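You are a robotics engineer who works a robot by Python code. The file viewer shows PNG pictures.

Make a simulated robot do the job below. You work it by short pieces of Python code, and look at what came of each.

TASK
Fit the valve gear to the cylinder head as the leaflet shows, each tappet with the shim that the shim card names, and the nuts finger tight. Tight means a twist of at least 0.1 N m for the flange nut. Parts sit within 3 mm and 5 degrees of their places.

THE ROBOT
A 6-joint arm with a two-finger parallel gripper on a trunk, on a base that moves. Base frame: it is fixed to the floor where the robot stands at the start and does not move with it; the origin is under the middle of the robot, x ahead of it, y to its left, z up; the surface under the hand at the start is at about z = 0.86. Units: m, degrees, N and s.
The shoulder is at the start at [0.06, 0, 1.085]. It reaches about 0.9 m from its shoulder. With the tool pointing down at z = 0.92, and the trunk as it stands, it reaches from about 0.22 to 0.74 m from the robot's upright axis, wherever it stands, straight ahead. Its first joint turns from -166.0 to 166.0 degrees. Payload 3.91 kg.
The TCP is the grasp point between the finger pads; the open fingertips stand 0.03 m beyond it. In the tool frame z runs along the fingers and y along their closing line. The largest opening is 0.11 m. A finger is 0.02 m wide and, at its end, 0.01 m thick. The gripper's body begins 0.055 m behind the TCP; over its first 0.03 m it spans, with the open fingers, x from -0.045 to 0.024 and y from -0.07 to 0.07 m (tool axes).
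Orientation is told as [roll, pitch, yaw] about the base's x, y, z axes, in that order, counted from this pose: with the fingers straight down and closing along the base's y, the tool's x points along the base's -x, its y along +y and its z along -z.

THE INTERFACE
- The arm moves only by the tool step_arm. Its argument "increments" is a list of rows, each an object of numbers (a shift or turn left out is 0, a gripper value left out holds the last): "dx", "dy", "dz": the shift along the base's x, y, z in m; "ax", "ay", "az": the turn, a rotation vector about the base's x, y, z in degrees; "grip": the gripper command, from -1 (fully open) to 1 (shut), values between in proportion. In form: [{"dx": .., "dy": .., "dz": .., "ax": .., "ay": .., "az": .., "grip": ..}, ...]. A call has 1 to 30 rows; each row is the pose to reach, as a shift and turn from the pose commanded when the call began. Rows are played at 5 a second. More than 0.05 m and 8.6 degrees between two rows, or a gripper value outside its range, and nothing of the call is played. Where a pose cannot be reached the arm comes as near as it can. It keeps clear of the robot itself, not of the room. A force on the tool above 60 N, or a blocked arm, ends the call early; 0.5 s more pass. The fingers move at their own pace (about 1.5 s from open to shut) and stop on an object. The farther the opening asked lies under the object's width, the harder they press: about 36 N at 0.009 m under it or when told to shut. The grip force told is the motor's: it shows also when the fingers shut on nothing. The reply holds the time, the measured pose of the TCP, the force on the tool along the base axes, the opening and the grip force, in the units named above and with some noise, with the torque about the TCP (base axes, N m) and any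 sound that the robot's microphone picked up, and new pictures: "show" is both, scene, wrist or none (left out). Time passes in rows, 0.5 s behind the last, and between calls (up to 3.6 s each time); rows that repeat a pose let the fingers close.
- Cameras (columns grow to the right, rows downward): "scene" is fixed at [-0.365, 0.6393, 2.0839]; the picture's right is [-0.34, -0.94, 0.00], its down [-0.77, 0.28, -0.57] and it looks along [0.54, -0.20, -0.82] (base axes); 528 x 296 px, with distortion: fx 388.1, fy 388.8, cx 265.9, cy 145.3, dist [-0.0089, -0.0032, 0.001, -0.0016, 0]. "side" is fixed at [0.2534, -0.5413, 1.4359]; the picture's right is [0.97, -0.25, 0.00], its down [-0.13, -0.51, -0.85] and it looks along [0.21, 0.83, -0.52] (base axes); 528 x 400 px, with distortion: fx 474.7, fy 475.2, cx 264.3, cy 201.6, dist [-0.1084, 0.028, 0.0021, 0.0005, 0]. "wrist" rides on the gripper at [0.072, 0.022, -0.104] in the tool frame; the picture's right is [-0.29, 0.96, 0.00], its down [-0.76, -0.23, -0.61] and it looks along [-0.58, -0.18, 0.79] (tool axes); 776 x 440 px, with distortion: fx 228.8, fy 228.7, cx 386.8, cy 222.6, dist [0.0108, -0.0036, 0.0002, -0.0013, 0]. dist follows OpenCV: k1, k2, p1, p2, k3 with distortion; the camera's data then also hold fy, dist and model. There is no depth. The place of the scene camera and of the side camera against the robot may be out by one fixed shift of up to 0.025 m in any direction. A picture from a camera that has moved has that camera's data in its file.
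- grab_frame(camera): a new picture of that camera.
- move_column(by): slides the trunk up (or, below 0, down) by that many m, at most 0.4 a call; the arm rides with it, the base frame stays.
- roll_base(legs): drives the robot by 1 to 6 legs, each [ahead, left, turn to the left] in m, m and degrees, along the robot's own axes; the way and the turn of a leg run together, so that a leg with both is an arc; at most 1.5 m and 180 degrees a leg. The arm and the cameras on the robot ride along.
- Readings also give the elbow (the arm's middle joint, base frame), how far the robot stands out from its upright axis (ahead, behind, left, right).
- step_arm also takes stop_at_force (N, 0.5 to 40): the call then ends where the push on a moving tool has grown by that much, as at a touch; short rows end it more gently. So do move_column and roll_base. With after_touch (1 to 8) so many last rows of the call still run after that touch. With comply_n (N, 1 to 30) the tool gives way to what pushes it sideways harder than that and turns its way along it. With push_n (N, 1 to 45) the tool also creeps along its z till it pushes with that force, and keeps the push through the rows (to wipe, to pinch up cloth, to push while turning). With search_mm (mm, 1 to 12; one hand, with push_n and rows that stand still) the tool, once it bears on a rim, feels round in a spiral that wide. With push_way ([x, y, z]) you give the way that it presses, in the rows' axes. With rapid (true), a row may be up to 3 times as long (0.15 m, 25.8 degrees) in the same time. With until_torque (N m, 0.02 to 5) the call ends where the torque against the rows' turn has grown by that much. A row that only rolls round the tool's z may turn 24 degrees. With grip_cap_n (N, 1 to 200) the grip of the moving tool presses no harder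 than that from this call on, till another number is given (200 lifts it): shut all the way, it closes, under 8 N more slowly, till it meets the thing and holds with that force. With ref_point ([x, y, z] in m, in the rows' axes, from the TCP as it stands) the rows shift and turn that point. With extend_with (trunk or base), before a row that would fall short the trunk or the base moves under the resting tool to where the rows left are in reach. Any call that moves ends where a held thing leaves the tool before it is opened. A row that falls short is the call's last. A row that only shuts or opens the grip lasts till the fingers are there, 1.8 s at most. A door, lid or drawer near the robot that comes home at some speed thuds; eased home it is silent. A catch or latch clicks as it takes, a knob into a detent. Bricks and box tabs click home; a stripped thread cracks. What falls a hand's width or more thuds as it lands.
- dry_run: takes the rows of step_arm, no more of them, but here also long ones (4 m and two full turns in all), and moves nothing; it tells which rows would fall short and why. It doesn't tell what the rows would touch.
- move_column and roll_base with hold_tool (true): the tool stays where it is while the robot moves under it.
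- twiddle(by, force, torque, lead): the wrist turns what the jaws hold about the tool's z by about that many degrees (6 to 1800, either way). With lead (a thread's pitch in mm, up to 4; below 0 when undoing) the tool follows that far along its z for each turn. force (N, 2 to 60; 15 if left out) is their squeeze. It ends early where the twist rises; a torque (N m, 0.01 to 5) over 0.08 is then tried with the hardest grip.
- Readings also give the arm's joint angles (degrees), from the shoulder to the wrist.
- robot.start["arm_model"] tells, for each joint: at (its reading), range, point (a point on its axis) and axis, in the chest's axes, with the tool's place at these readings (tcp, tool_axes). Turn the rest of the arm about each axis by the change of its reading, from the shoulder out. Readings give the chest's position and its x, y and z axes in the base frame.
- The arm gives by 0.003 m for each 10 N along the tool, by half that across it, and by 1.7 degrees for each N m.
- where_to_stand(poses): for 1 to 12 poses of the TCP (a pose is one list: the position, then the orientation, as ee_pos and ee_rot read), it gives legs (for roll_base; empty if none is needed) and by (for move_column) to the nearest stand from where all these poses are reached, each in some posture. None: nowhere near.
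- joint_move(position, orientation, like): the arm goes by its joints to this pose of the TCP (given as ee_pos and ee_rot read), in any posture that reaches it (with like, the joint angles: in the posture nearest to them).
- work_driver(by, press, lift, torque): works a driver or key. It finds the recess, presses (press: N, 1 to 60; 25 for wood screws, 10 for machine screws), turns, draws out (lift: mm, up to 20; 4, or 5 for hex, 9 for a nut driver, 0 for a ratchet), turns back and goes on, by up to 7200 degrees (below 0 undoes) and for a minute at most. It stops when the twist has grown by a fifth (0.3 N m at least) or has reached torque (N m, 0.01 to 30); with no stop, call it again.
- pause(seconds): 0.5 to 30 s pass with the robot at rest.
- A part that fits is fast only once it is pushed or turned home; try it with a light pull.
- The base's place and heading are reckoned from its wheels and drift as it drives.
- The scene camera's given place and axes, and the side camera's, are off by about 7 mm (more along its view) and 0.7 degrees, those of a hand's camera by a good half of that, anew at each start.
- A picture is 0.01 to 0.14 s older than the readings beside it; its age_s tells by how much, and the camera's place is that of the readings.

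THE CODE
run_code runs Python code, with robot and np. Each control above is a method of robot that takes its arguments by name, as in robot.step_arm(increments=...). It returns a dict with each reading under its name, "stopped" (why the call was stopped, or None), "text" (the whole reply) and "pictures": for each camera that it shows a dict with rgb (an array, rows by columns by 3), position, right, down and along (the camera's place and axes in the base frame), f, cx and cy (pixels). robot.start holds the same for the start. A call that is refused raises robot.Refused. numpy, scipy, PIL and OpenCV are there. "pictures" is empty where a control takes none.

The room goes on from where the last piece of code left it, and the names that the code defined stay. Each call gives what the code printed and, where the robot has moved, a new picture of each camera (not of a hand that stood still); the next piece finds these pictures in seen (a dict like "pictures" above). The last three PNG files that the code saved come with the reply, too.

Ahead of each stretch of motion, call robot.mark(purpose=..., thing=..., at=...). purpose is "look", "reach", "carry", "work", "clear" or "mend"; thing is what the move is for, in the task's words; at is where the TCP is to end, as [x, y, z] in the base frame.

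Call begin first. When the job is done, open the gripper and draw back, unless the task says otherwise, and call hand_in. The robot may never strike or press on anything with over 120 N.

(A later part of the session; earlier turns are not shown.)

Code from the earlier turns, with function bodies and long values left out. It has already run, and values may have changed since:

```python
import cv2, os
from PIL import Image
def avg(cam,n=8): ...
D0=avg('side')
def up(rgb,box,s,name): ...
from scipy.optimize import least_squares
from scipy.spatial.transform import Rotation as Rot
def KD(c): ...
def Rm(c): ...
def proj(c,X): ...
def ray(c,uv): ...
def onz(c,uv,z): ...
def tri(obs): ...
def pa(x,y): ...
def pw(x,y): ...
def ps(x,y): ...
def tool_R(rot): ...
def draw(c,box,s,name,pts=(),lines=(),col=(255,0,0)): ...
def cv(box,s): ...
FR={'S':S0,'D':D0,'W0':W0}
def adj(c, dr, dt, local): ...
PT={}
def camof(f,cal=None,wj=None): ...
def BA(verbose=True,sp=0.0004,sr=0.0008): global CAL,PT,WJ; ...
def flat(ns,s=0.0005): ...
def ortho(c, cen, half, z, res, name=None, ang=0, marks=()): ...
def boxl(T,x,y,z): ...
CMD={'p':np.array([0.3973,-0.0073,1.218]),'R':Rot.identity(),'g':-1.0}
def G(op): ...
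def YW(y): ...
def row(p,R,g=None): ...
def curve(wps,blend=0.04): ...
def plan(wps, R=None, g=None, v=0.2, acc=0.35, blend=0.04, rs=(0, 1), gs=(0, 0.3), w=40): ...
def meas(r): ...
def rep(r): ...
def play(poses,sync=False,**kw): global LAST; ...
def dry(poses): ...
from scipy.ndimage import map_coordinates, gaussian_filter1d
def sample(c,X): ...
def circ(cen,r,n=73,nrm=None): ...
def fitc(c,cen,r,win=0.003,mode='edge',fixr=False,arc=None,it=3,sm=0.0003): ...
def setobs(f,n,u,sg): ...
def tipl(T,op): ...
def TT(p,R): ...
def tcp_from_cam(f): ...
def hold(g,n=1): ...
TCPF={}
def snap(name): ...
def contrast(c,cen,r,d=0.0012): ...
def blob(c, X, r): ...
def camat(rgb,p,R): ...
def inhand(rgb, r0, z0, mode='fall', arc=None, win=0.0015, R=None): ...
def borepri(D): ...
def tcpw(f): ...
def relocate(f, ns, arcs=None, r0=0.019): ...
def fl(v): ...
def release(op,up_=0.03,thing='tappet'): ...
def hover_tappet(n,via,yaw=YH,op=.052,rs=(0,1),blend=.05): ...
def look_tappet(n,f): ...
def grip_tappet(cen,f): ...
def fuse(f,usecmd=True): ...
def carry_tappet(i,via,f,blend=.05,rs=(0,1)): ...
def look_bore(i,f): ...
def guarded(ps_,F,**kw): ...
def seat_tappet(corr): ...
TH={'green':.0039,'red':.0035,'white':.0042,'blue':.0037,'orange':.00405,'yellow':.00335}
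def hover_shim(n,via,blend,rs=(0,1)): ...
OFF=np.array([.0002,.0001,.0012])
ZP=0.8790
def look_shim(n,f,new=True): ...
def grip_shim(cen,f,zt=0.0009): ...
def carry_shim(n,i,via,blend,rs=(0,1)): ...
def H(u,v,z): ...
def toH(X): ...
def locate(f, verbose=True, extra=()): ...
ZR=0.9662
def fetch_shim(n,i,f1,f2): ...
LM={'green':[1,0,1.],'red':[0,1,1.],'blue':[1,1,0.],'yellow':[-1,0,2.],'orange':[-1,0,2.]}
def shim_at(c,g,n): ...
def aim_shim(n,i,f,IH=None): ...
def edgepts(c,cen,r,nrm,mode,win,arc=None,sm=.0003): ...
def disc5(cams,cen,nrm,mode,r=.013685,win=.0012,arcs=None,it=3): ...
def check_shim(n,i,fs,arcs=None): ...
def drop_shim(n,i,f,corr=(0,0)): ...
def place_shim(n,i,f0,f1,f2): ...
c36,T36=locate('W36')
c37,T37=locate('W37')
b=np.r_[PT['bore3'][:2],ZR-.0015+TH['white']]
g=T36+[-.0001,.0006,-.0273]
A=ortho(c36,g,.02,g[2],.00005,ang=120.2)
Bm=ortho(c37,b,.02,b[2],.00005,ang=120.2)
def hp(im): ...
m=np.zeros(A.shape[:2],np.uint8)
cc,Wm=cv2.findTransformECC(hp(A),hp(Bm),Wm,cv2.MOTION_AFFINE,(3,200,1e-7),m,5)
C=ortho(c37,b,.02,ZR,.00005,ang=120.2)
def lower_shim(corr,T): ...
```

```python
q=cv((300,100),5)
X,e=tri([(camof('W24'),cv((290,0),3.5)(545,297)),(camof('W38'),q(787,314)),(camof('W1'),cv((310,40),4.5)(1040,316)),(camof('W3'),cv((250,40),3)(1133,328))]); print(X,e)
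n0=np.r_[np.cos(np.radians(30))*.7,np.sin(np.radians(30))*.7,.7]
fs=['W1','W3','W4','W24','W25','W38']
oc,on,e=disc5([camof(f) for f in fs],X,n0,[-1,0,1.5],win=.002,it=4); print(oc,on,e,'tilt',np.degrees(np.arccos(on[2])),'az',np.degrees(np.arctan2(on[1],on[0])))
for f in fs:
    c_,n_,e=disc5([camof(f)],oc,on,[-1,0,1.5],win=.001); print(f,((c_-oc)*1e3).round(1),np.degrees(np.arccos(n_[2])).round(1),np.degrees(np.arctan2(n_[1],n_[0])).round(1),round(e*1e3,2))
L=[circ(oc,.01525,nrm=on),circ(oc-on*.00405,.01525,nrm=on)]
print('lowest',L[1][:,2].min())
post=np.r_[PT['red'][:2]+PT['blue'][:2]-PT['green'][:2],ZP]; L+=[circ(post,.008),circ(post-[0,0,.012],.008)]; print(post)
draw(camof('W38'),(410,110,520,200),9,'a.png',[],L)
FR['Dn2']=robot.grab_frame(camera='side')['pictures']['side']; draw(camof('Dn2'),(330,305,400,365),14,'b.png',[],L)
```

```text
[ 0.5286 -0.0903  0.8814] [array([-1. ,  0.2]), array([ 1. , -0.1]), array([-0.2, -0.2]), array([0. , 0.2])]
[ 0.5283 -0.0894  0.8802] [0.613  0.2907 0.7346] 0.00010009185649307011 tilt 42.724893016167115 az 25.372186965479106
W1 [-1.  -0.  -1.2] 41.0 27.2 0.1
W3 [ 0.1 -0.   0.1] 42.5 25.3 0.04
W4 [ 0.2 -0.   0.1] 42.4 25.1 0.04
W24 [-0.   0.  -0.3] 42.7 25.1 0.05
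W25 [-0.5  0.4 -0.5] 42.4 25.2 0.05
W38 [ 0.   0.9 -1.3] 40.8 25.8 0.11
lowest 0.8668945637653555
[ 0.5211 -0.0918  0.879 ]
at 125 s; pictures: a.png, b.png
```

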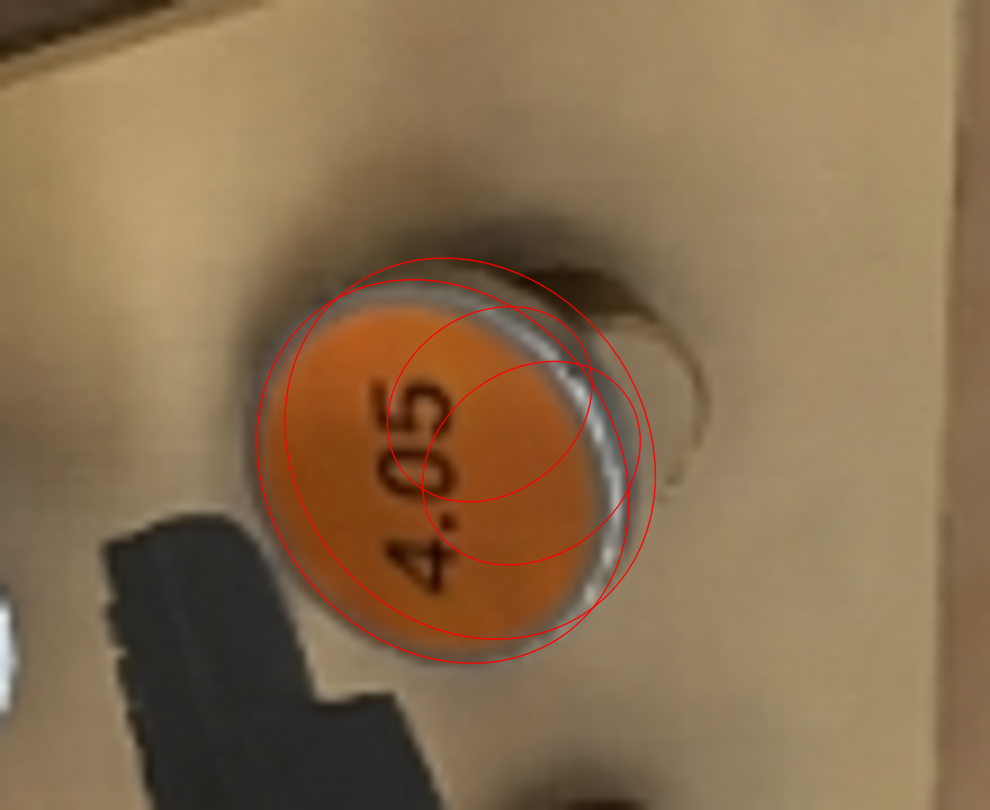

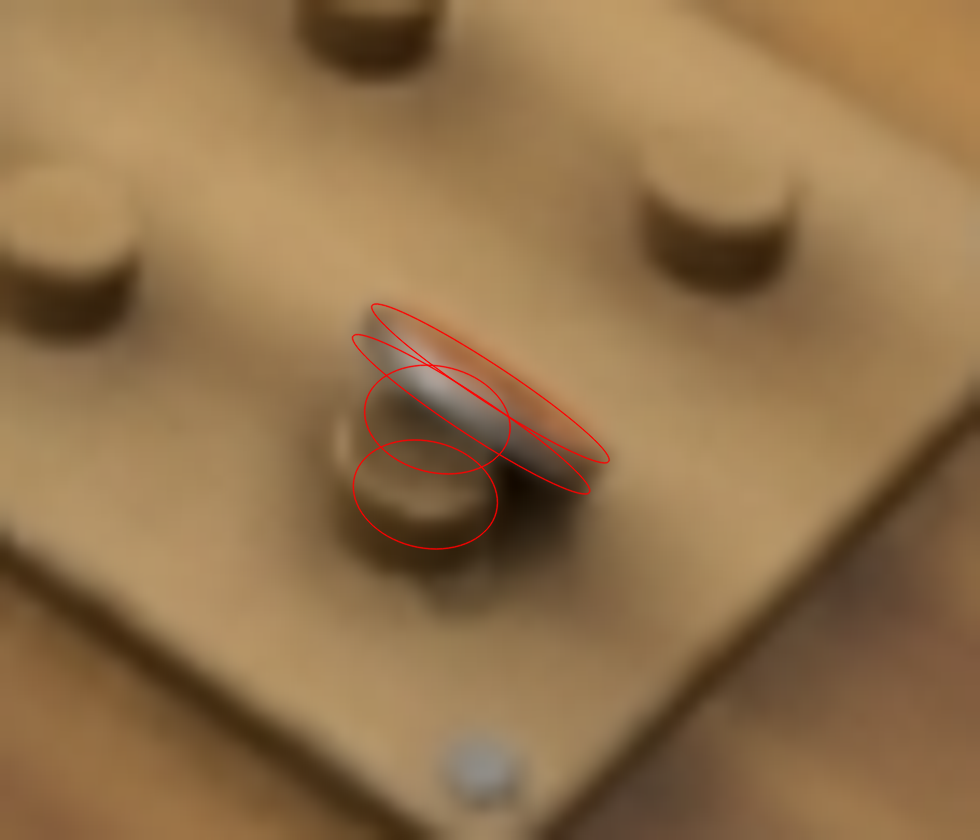

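```python
def Rfor(nrm):
    az=np.arctan2(nrm[1],nrm[0]); tilt=np.arccos(nrm[2])
    return Rot.from_euler('z',az)*Rot.from_euler('y',tilt)
on=np.array([np.sin(np.radians(42.4))*np.cos(np.radians(25.2)),np.sin(np.radians(42.4))*np.sin(np.radians(25.2)),np.cos(np.radians(42.4))])
Ro=Rfor(on); print(TT([0,0,0],Ro)[1])
gp=oc+on*0.0277; hv=gp+on*0.014-OFF
p=CMD['p']
ps_=plan([np.r_[p[:2],1.075],np.r_[(hv+on*.06)[:2],1.075],hv+on*.05,hv],Ro,G(.043),v=.22,blend=[.05,.10,.025],rs=(.12,.85),gs=(.2,.5)); print(len(ps_))
t=robot.dry_run(increments=[row(*q) for q in ps_])['text']; print(t)
if 'every row is in reach' in t:
    robot.mark(purpose='reach',thing='orange shim',at=fl(gp))
    r=play(ps_); print(r['joint angles'])
    c=snap('W42'); c_,n_,e=disc5([c],oc,on,[-1,0,1.5],win=.003,it=4); print((c_-oc)*1e3,n_,on,e)
    T,Rt=TT(*TCPF['W42']); print('in tool frame',Rt.T@(c_-T)*1e3,Rt.T@n_)
    draw(c,(300,100,490,270),5,'a.png',[],[circ(c_,.013685,nrm=n_)])
```

```text
[[-0.6682 -0.4258 -0.6101]
 [-0.3144  0.9048 -0.2871]
 [ 0.6743 -0.     -0.7385]]
20
every row is in reach
t 130.3 pos [ 0.5529 -0.0777  0.9105] err mm [-0.7 -0.2  0.7] rot [0.2, 42.5, 25.5] F [0.0, -0.3, 0.2] M [-0.01, -0.03, 0.0] op 0.0431 gf 0.0 stopped None
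  > joints allow a turn about the tool's z of: [190.0, -140.0]
[1.7, 69.5, 0.0, 47.1, -18.2, 102.0, -24.6]
[-0.5309 -1.7879 -0.902 ] [0.5958 0.2719 0.7557] [0.6101 0.2871 0.7385] 9.282377547452023e-05
in tool frame [ 0.0445 -1.3483 42.9321] [ 0.0275 -0.0075 -0.9996]
at 130 s; pictures: scene, wrist, side, a.png
```

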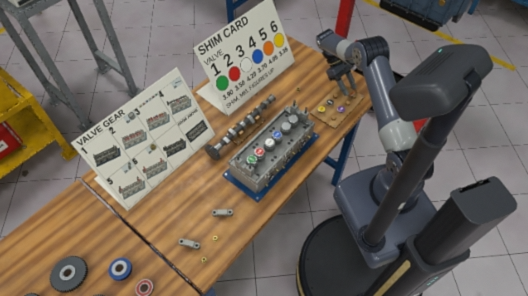

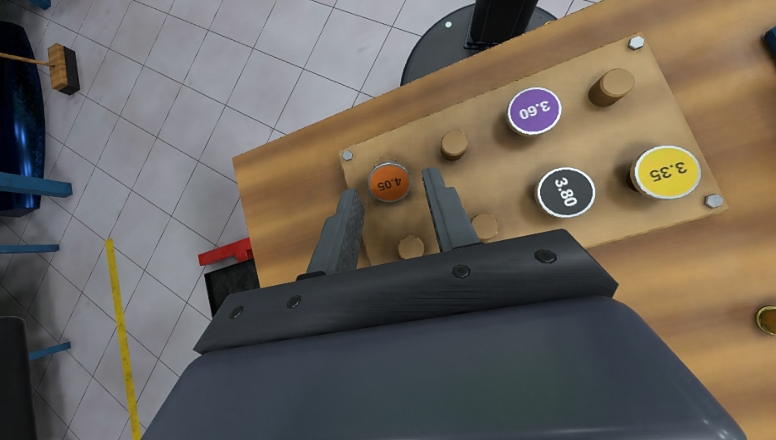

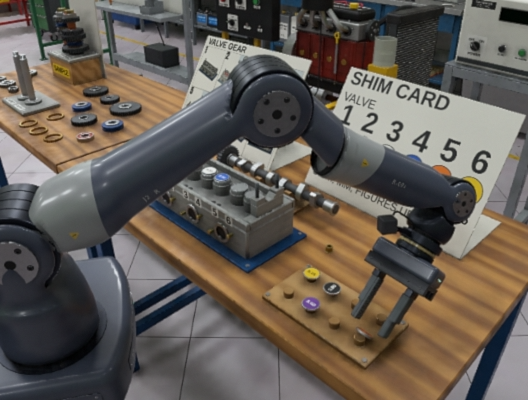

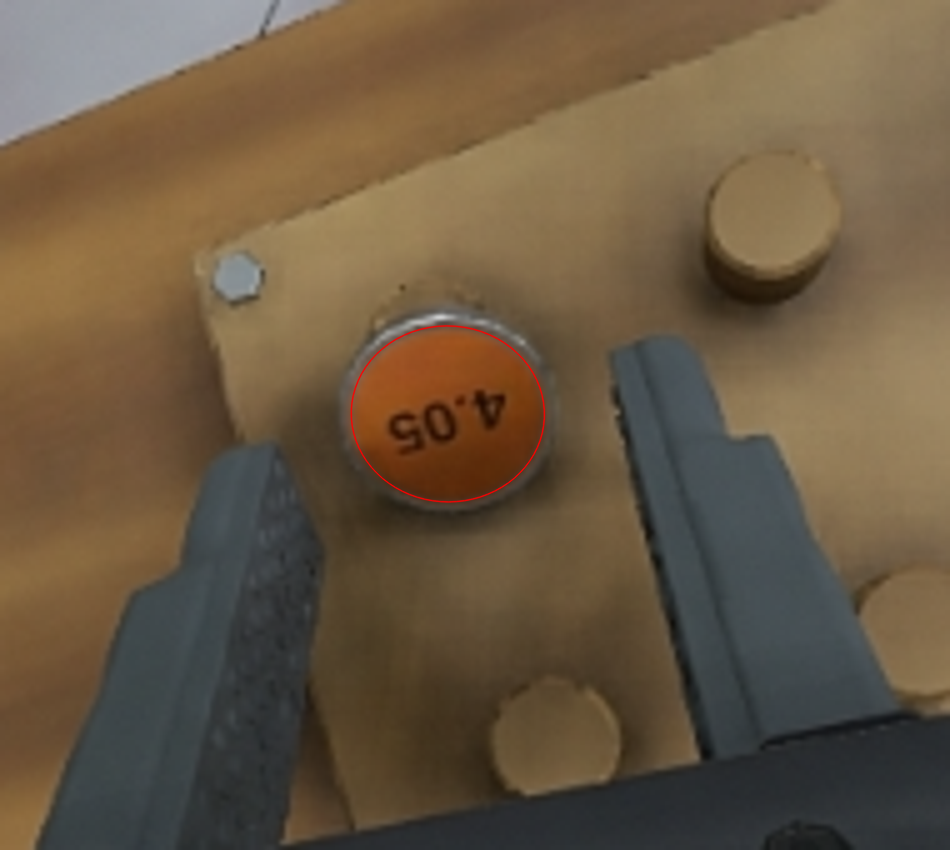

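```python
Rt=TT([0,0,0],CMD['R'])[1]
tgt=CMD['p']+Rt@np.array([.0001,-.0013,.0151])
ps_=plan([tgt],v=.05,acc=.15); ps_+=[(ps_[-1][0],ps_[-1][1],None),(ps_[-1][0],ps_[-1][1],G(.0245))]
r=play(ps_)
c=snap('W43'); T,Rt=TT(*TCPF['W43']); c_,n_,e=disc5([c],T+Rt@[0,0,.0275],on,[-1,0,1.5],win=.002,it=4)
print('in tool frame',Rt.T@(c_-T)*1e3,Rt.T@n_,e)
draw(c,(340,140,450,240),9,'a.png',[],[circ(c_,.013685,nrm=n_)])
```

```text
t 131.9 pos [ 0.5449 -0.0821  0.8994] err mm [0.  0.9 0.7] rot [0.2, 42.7, 25.4] F [0.3, -0.3, -0.5] M [0.03, 0.01, 0.04] op 0.03 gf 19.9 stopped None
  > mean force: [-0.05, -0.22, 0.24]
  > joints allow a turn about the tool's z of: [190.0, -140.0]
in tool frame [ 1.627   0.0174 26.5912] [ 0.0073  0.0066 -1.    ] 9.637605259266158e-05
at 132 s; pictures: scene, wrist, side, a.png
```

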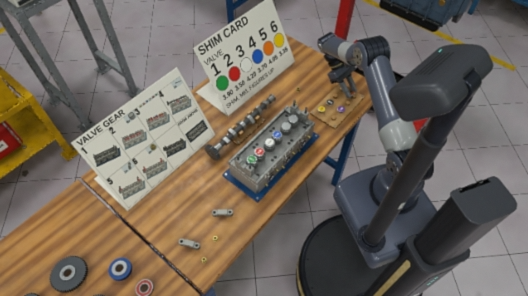

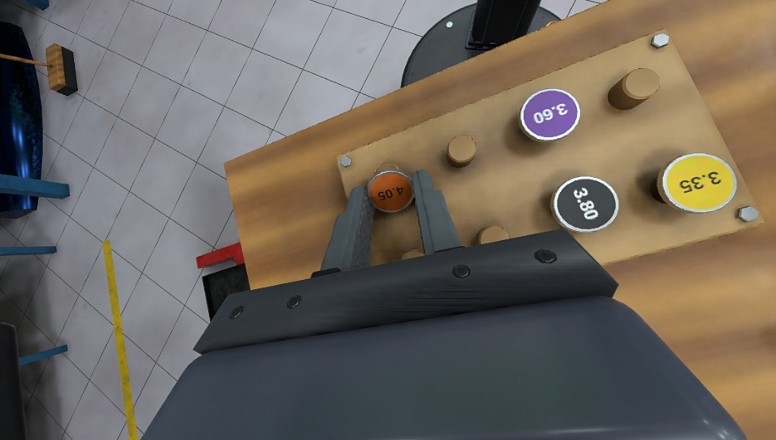

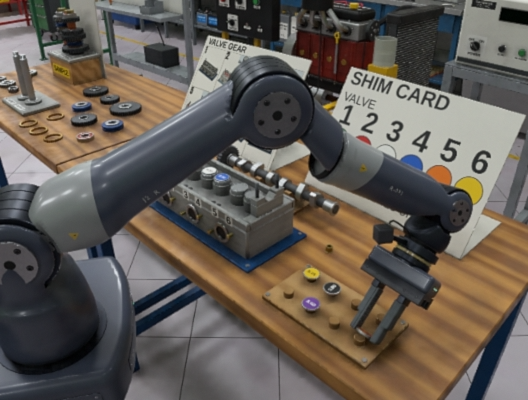

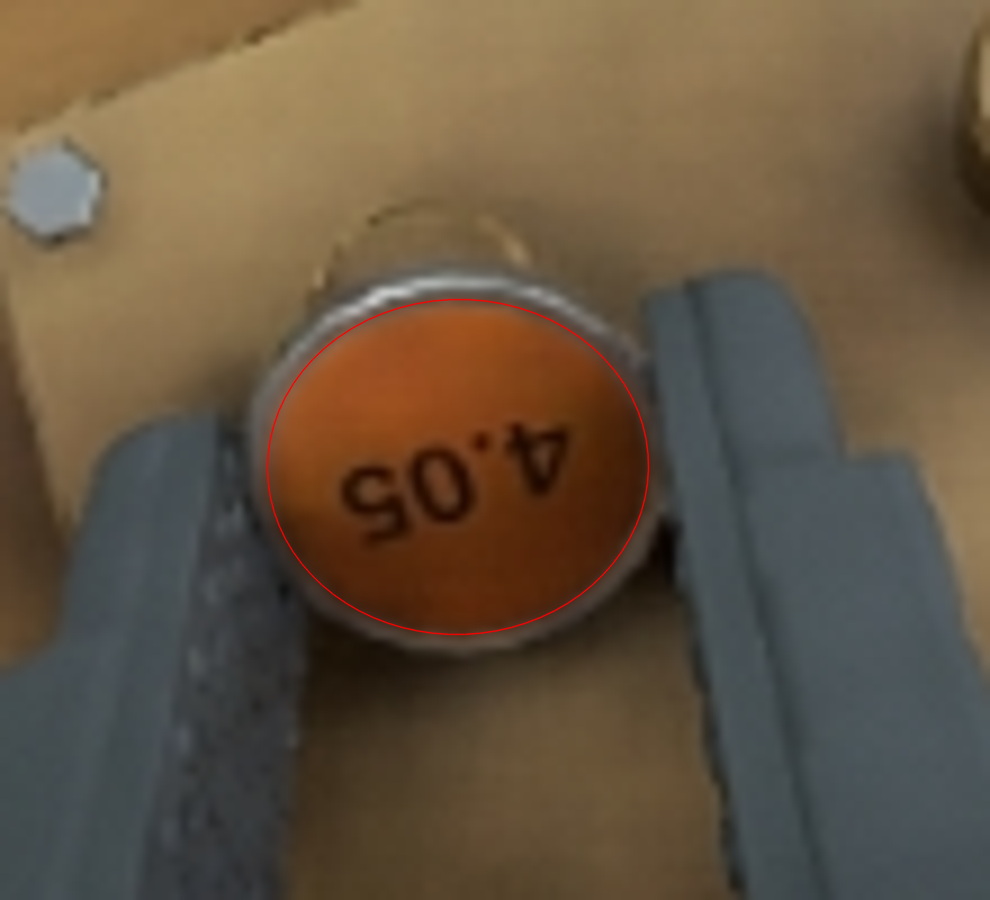

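```python
LM['orange']=[-1,0,1.5]
p=CMD['p']; b=PT['bore5']
carry_shim('orange',5,[p+[.008,.004,.04],np.r_[p[:2]+[0,.02],1.085],np.r_[b[:2],1.085]],[.02,.10,.05],rs=(.08,.8)); snap('W44')
corr,T=aim_shim('orange',5,'W44')
c,T=locate('W44'); c_,n_,e=disc5([c],T+[0,0,-.027],[0,0,1],LM['orange'],win=.002,it=4); print((c_-T)*1e3,n_,e)
```

```text
20
t 136.9 pos [0.4038 0.2592 1.0086] err mm [-0.6  1.9  0.8] rot [0.3, -0.1, 119.9] F [-0.7, 0.7, -0.8] M [0.01, -0.03, 0.02] op 0.0295 gf 19.6 stopped None
  > joints allow a turn about the tool's z of: [250.0, -90.0]
dots 3 tcp-cmd [-0.62  0.31  1.54] rot [ 0.02  0.04 -0.02] rms 0.10233035899523088
   scales [np.float64(0.9894), np.float64(0.9964)] e [np.float64(0.15), np.float64(0.05)]
in hand [  0.71  -1.26 -26.58]
next [-0.32 -0.08  0.  ] 0.016793037575429454 8.306912072401655e-05
corr [-0.3511  1.4705] T [0.4037 0.2576 1.0093]
dots 3 tcp-cmd [-0.62  0.31  1.54] rot [ 0.02  0.04 -0.02] rms 0.10233035899523088
[  0.6383  -0.9874 -27.0768] [0.0103 0.0013 0.9999] 5.060145953809329e-05
at 137 s; pictures: scene, wrist, side, a.png
```

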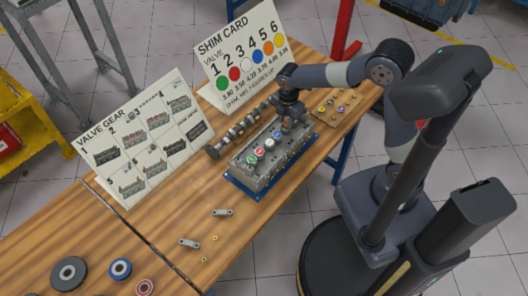

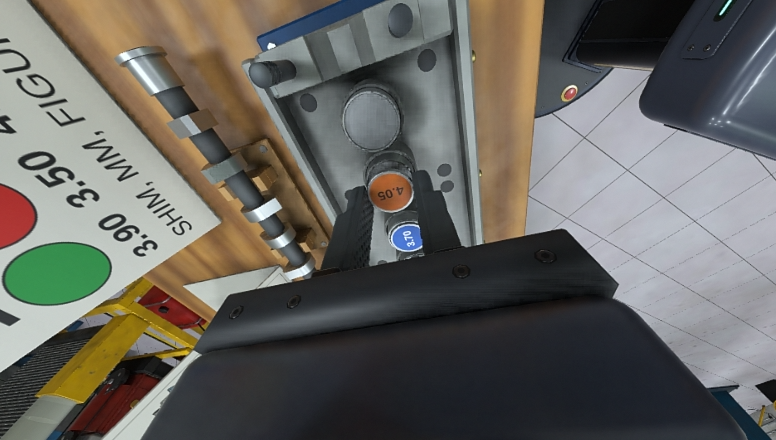

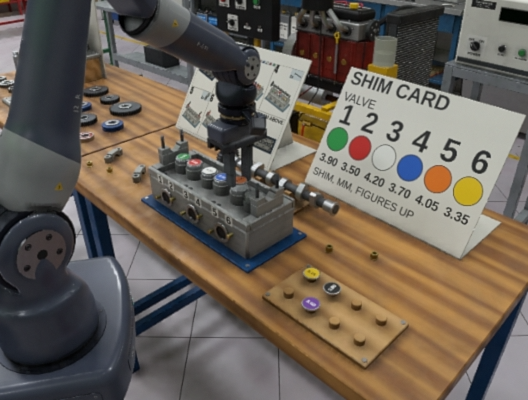

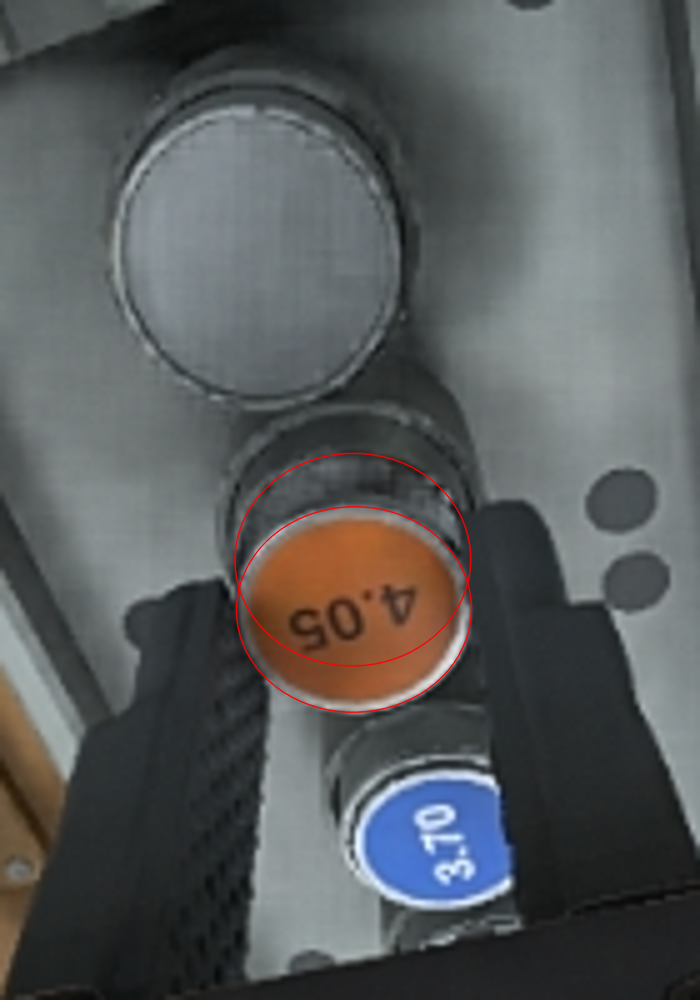

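```python
res_=place_shim('orange',5,'W44','W45','W46'); print(res_)
if res_ is not None and res_[1]<2 and res_[0][2]<.0009:
    if fetch_shim('yellow',6,'W47','W48'): corr,T=aim_shim('yellow',6,'W48')
```

```text
dots 3 tcp-cmd [-0.62  0.31  1.54] rot [ 0.02  0.04 -0.02] rms 0.10233035899523088
   scales [np.float64(0.9894), np.float64(0.9964)] e [np.float64(0.15), np.float64(0.05)]
in hand [  0.71  -1.26 -26.58]
corr [-0.3511  1.4705] T [0.4037 0.2576 1.0093]
t 138.1 pos [0.404  0.2584 0.9992] err mm [-0.1 -0.2  1.2] rot [0.3, -0.1, 119.9] F [0.1, 0.4, 0.1] M [0.02, 0.0, -0.04] op 0.0295 gf 19.4 stopped None
  > joints allow a turn about the tool's z of: [250.0, -90.0]
dots 2 tcp-cmd [-0.36  0.34  1.21] rot [ 0.01  0.02 -0.  ] rms 0.012429410411290382
   scales [np.float64(0.9881), np.float64(0.996)] e [np.float64(0.14), np.float64(0.05)]
in hand [  0.74  -1.32 -26.46]
corr [-0.3491  0.2574] T [0.4037 0.2589 0.9992]
t 139.0 pos [0.4044 0.2589 0.9986] err mm [0.6 0.1 0.9] rot [0.3, 0.0, 119.9] F [-0.7, -0.3, 1.1] M [-0.06, -0.02, -0.01] op 0.0402 gf 0.1 stopped None
  > mean force: [0.12, -0.36, 1.01]
  > joints allow a turn about the tool's z of: [250.0, -90.0]
orange from nominal mm [-0.03  0.61 -0.07] tilt 0.6 e 0.05
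(array([-0.    ,  0.0006, -0.0001]), np.float64(0.5716869026489239))
12
t 141.7 pos [0.4937 0.0636 0.9255] err mm [ 0.4 -0.9  1.7] rot [0.0, 0.0, 119.9] F [0.1, -0.9, -0.6] M [0.0, 0.02, -0.02] op 0.0428 gf 0.0 stopped None
  > joints allow a turn about the tool's z of: [280.0, -60.0]
yellow d [-0.0431  0.2981  0.0094] r 0.015234097445036293 e 9.121878067805292e-05 ct 123.91298579074488 from tcp [ -0.0387   0.7535 -42.6591]
True
t 143.5 pos [0.4922 0.0643 0.9105] err mm [-1.  -1.   0.9] rot [0.1, 0.0, 119.9] F [-0.1, 0.2, -1.0] M [0.02, 0.05, 0.04] op 0.0301 gf 17.7 stopped None
  > mean force: [0.08, 0.1, 0.13]
  > joints allow a turn about the tool's z of: [280.0, -60.0]
12
t 146.2 pos [0.4245 0.2226 1.0084] err mm [-0.4  0.8  0.6] rot [0.1, 0.1, 119.9] F [0.7, 0.0, 0.2] M [0.01, 0.04, -0.01] op 0.0301 gf 17.7 stopped None
  > joints allow a turn about the tool's z of: [260.0, -80.0]
dots 0 tcp-cmd [-0.11  0.07  1.06] rot [0. 0. 0.] rms None
   scales [np.float64(1.0064), np.float64(1.0125)] e [np.float64(0.15), np.float64(0.05)]
in hand [  0.17  -0.09 -28.73]
corr [-0.1776  0.0504] T [0.4248 0.2219 1.0089]
at 146 s; pictures: scene, wrist, side, b.png, c.png, a.png
```

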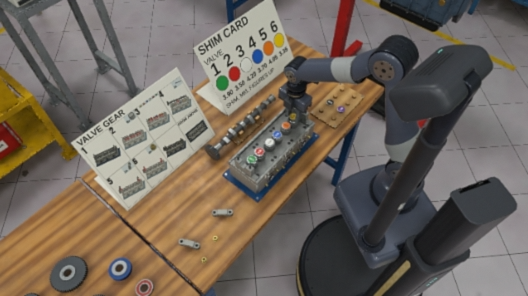

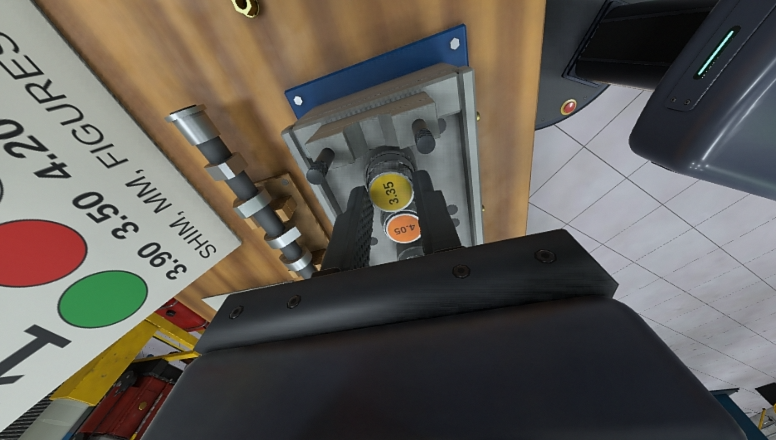

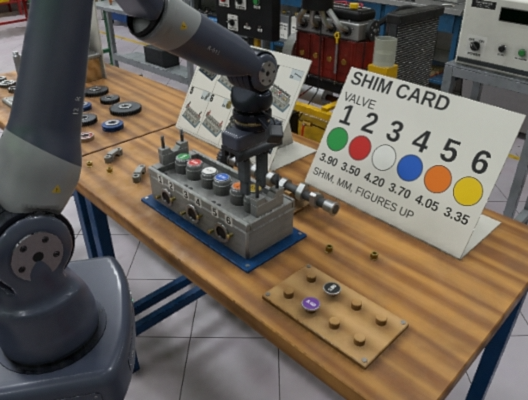

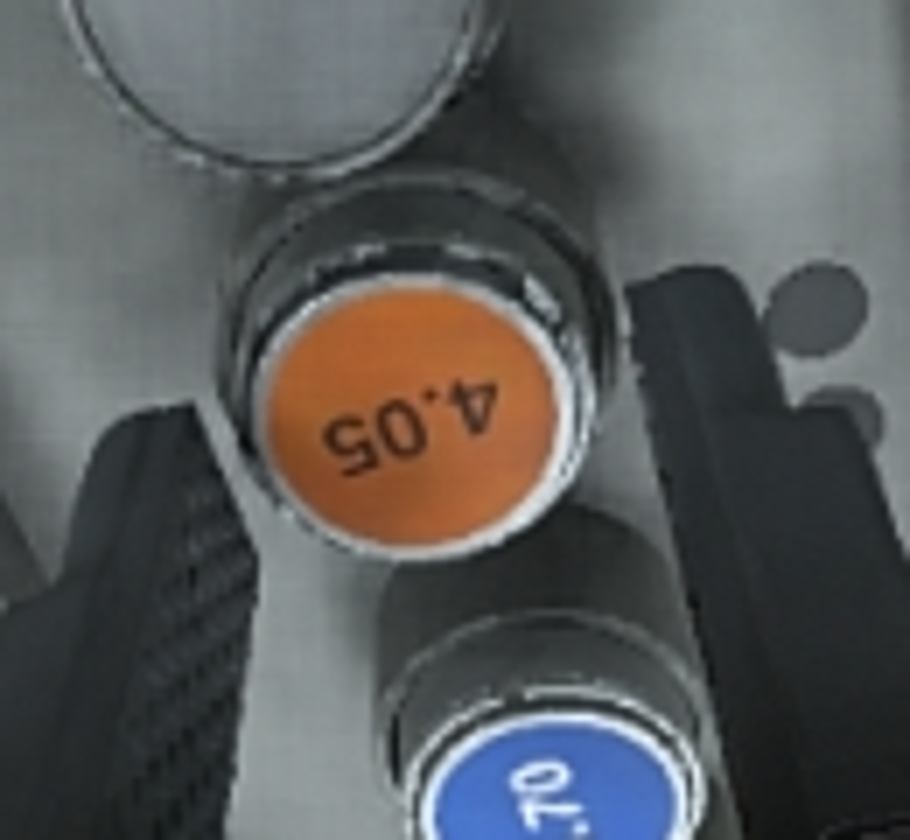

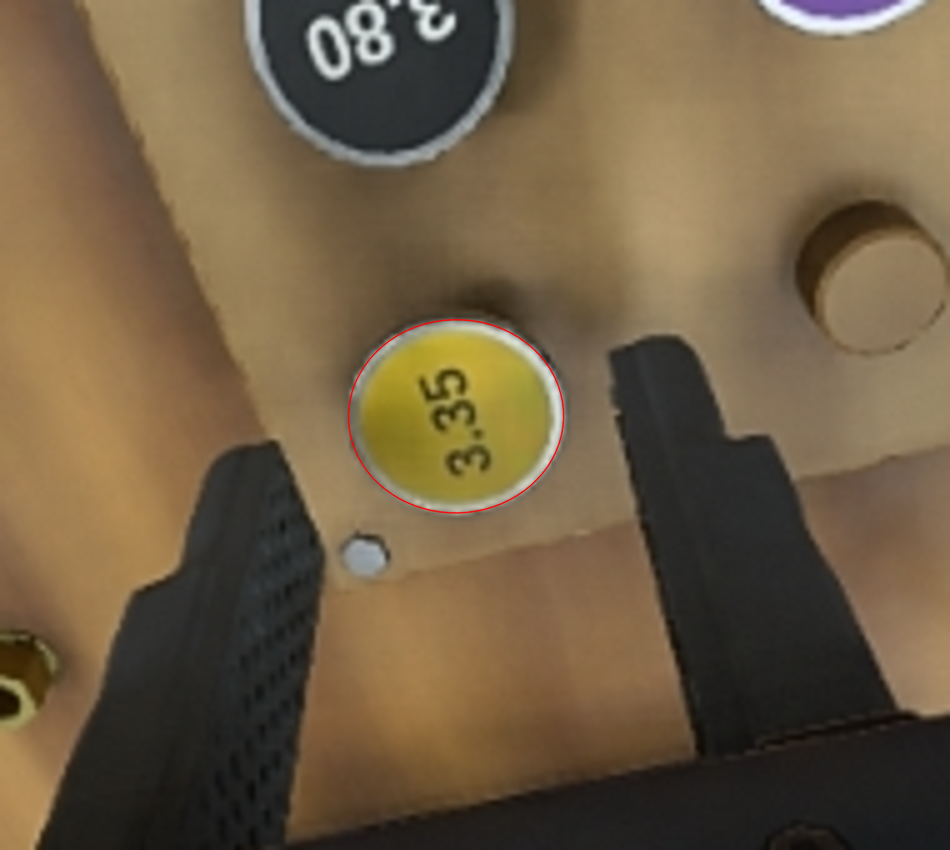

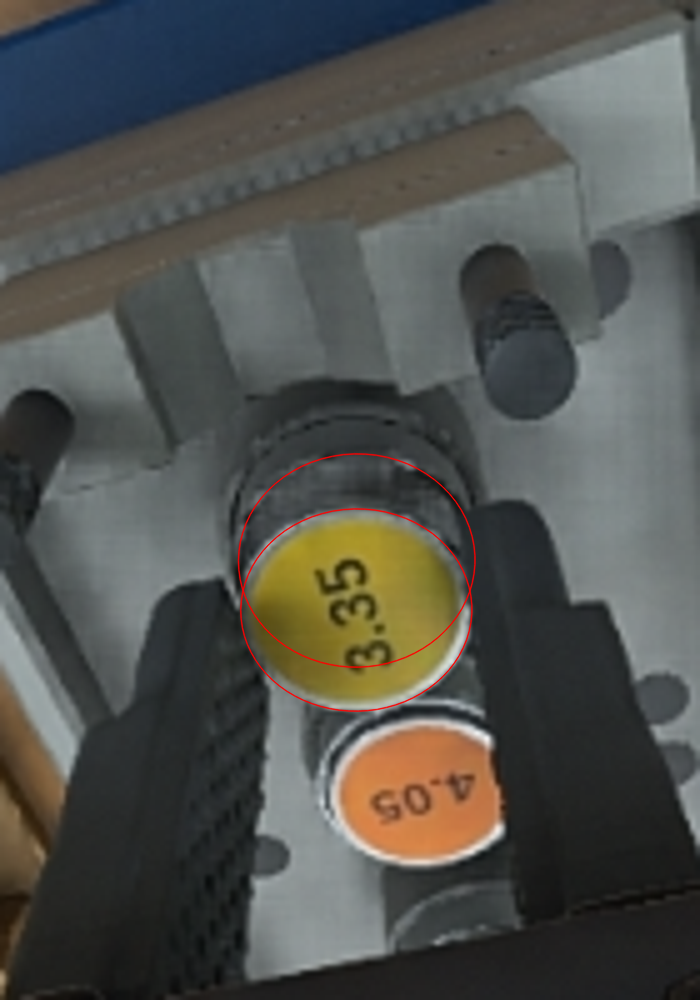

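```python
ORG=np.r_[PT['bore5'][:2],ZR-.0015+TH['orange']]+[0,.0006,0]
_locate=locate
def locate6(f,verbose=True):
    c=camat(FR[f]['rgb'],*TCPF[f]); ex=[]
    for n in ('b1','b2'): ex.append((PT[n],proj(c,blob(c,PT[n],.008))))
    cen,r_,e=fitc(c,ORG,.013685,win=.0018,mode=LM['orange'],arc=[(-130,170)]); ex.append((ORG,proj(c,cen)))
    if verbose: print('orange seen',(cen-ORG)*1e3,r_,e)
    return _locate(f,verbose,ex)
locate=locate6
corr,T=aim_shim('yellow',6,'W48')
res_=place_shim('yellow',6,'W48','W49','W50'); print(res_)
locate=_locate
```

```text
orange seen [ 0.2396 -0.3091  0.    ] 0.013575481265456673 9.523007972332607e-05
dots 3 tcp-cmd [-0.18  0.05  1.32] rot [-0.01 -0.01  0.05] rms 0.12362988119017772
   scales [np.float64(1.0064), np.float64(1.0126)] e [np.float64(0.16), np.float64(0.05)]
in hand [  0.17  -0.1  -28.74]
corr [-0.1185  0.0703] T [0.4248 0.2219 1.0091]
orange seen [ 0.2396 -0.3091  0.    ] 0.013575481265456673 9.523007972332607e-05
dots 3 tcp-cmd [-0.18  0.05  1.32] rot [-0.01 -0.01  0.05] rms 0.12362988119017772
   scales [np.float64(1.0064), np.float64(1.0126)] e [np.float64(0.16), np.float64(0.05)]
in hand [  0.17  -0.1  -28.74]
corr [-0.1185  0.0703] T [0.4248 0.2219 1.0091]
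t 147.3 pos [0.4253 0.2228 0.9994] err mm [0.5 0.9 1.2] rot [0.1, 0.1, 119.9] F [-1.1, -0.4, 1.0] M [0.03, 0.01, 0.01] op 0.0301 gf 17.1 stopped None
  > joints allow a turn about the tool's z of: [260.0, -80.0]
orange seen [ 0.4779 -0.9201  0.    ] 0.01355553352682554 5.901366731061448e-05
dots 3 tcp-cmd [0.13 0.29 2.17] rot [-0.   -0.01  0.09] rms 0.09620606470585537
   scales [np.float64(1.0054), np.float64(1.0117)] e [np.float64(0.14), np.float64(0.05)]
in hand [  0.24  -0.13 -28.62]
corr [-0.3835 -0.1908] T [0.425  0.2222 1.0003]
t 148.2 pos [0.4245 0.2219 0.9998] err mm [-0.   0.1  1.9] rot [0.1, 0.1, 119.9] F [0.8, 0.4, -0.2] M [0.0, 0.01, -0.01] op 0.0398 gf 0.0 stopped None
  > mean force: [-0.05, -0.13, 0.84]
  > joints allow a turn about the tool's z of: [260.0, -80.0]
yellow from nominal mm [-0.13  0.11  0.78] tilt 0.1 e 0.05
(array([-0.0001,  0.0001,  0.0008]), np.float64(0.14902434108718968))
at 148 s; pictures: scene, wrist, side, a.png, b.png
```

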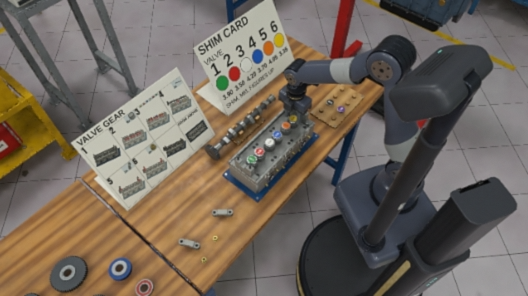

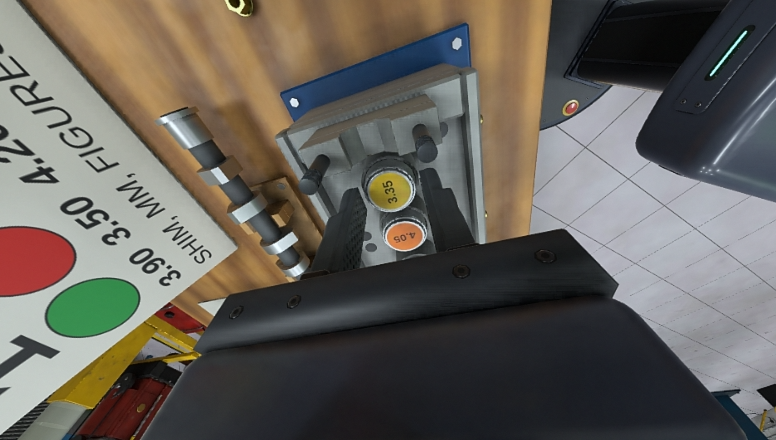

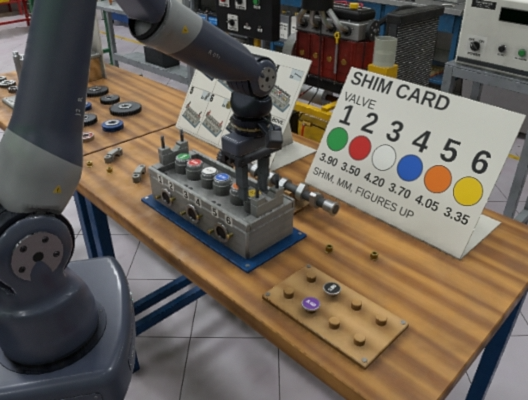

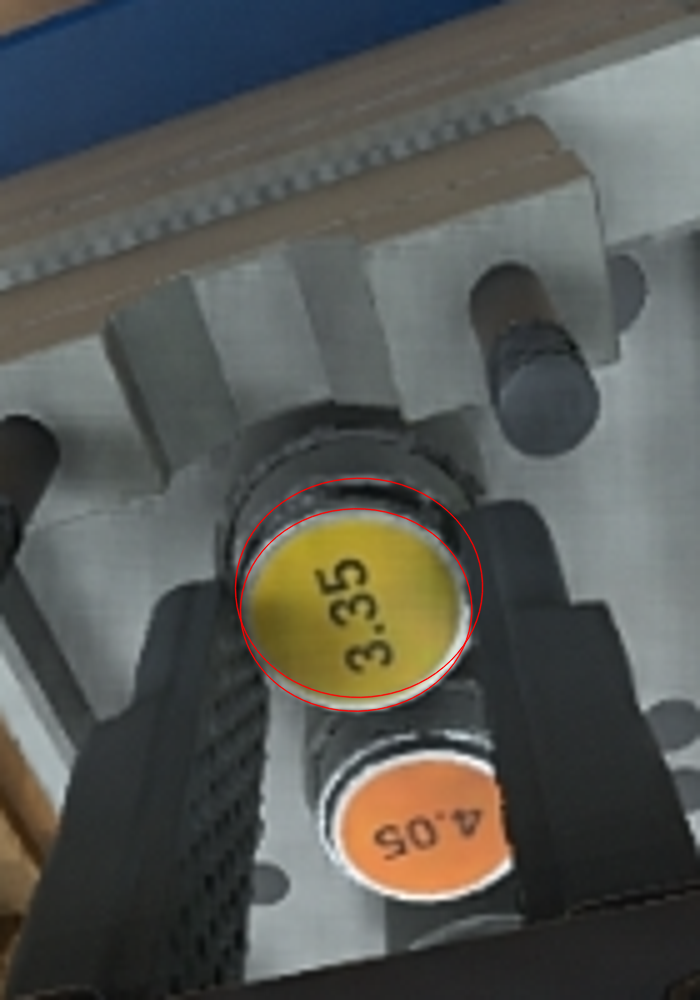

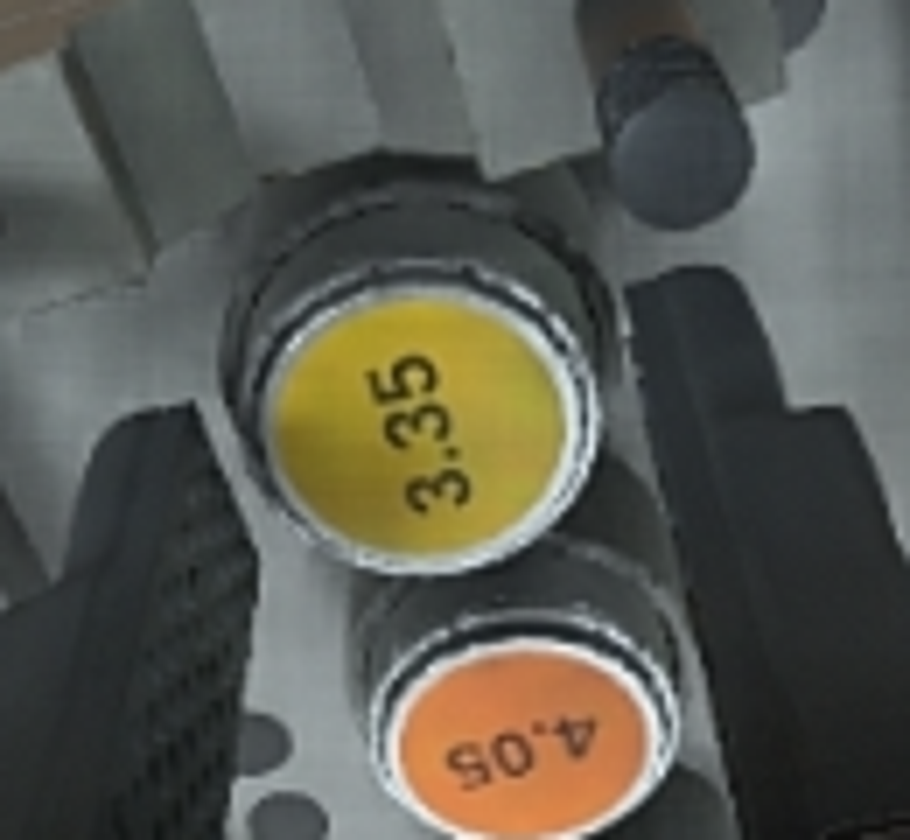

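```python
up(FR['W13']['rgb'],(170,250,270,330),10,'a.png')
up(FR['W23']['rgb'],(150,85,330,290),5,'b.png')
up(D0['rgb'],(205,130,355,230),8,'c.png')
```

```text
at 148 s; pictures: a.png, b.png, c.png
```

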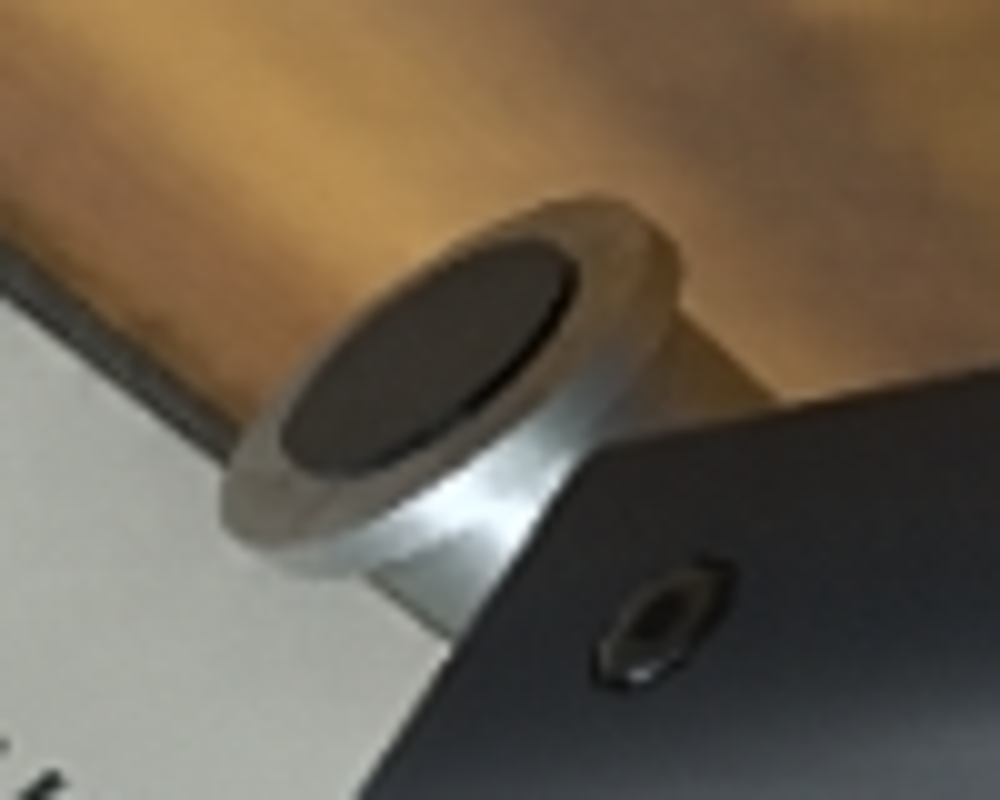

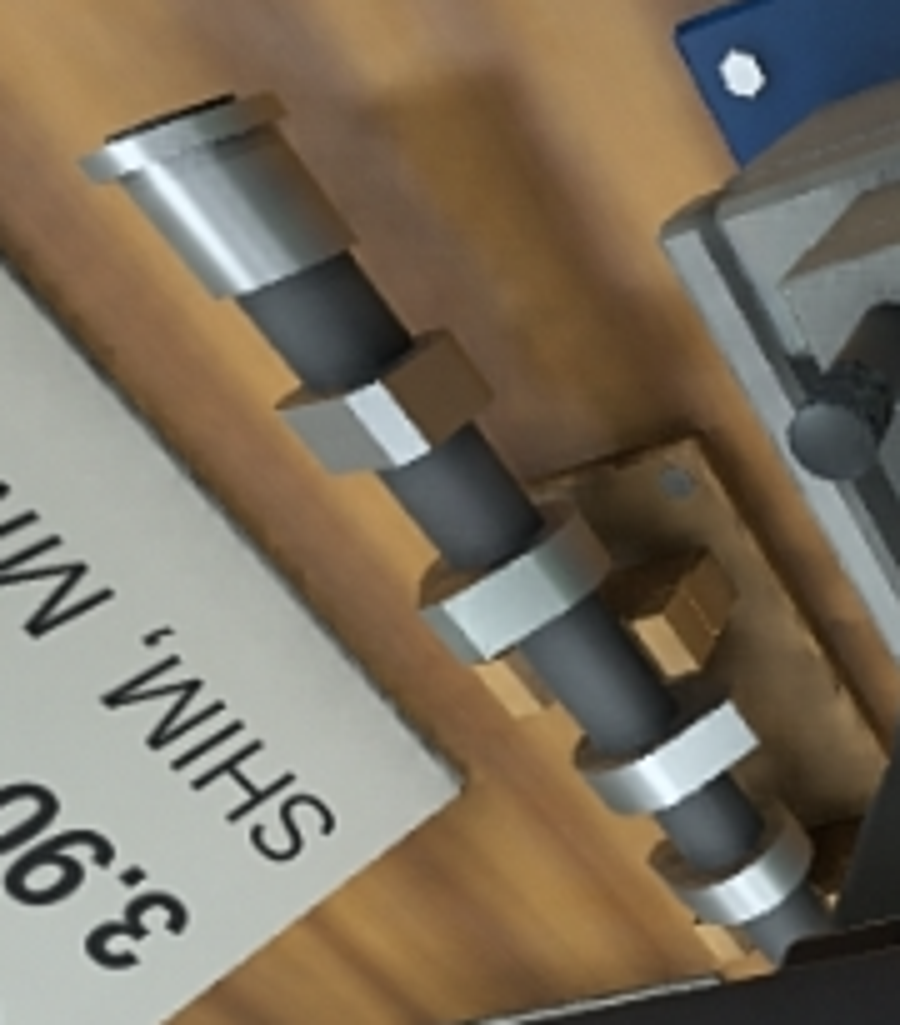

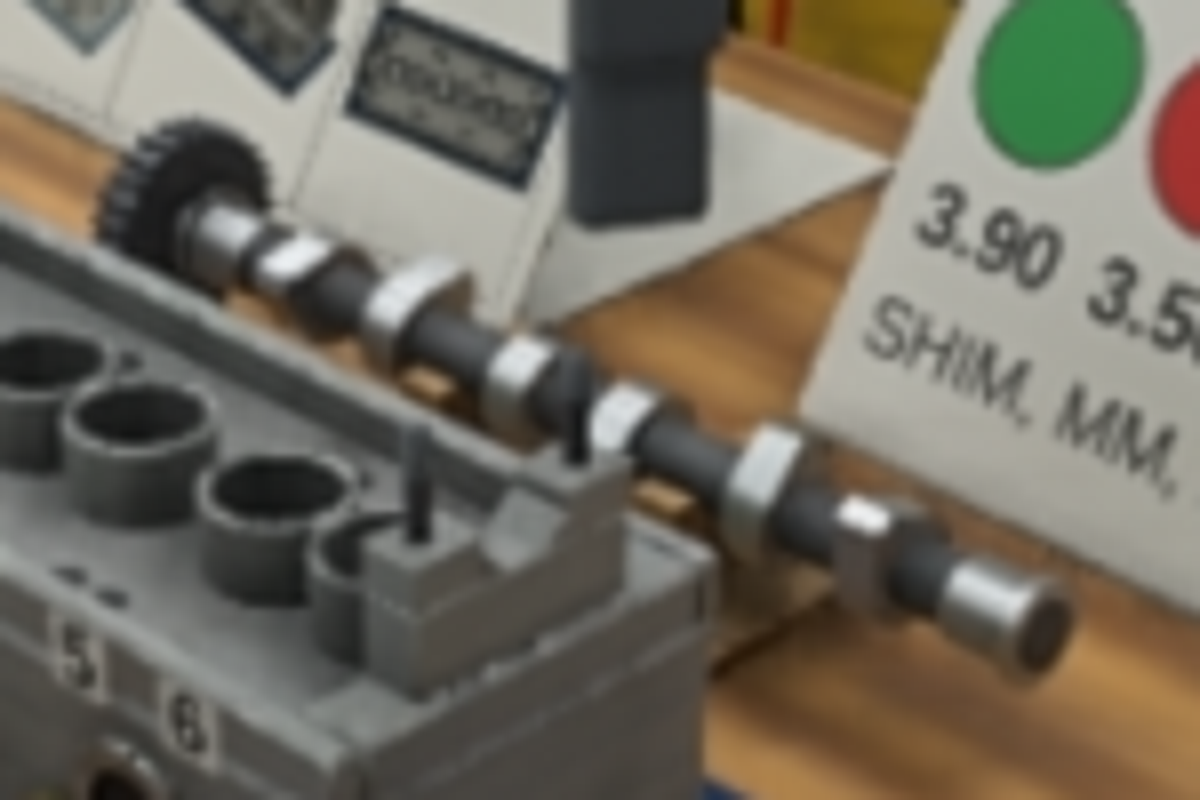

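```python
Xe,e=tri([(camof('W13'),cv((170,250),10)(430,357)),(camof('D'),cv((205,130),8)(1042,635))]); print(Xe,e)
Xg,e=tri([(camof('S'),cv((200,80),9)(100,657)),(camof('D'),cv((205,130),8)(170,205))]); print(Xg,e)
zc=Xe[2]; Ua=Xe-Xg; Ua[2]=0; Ua/=np.linalg.norm(Ua); print(np.degrees(np.arctan2(-Ua[1],-Ua[0])))
mid=Xe-Ua*.17
ang=np.degrees(np.arctan2(Ua[1],Ua[0]))+90
CW={f:locate(f,False)[0] for f in ('W6','W7','W11','W14','W17','W20','W26','W31','W35','W39','W44')}; CW['W23']=camof('W23'); CW['W0']=camof('W0')
ims=[ortho(CW[f],mid,(.215,.035),zc,.0003,ang=ang) for f in ('W0','W7','W11','W14','W17','W44','W23')]
im=np.vstack(ims); 
for k in range(len(ims)): cv2.line(im,(0,k*ims[0].shape[0]+117),(im.shape[1],k*ims[0].shape[0]+117),(255,0,0),1)
Image.fromarray(im).save('a.png'); print(im.shape)
```

```text
[0.5996 0.2225 0.9033] [array([-0. ,  0.1]), array([0., 0.])]
[0.4267 0.5375 0.9014] [array([0.1, 0.2]), array([ 0.2, -0.2])]
118.76525202562371
(1638, 1434, 3)
at 148 s; pictures: a.png
```

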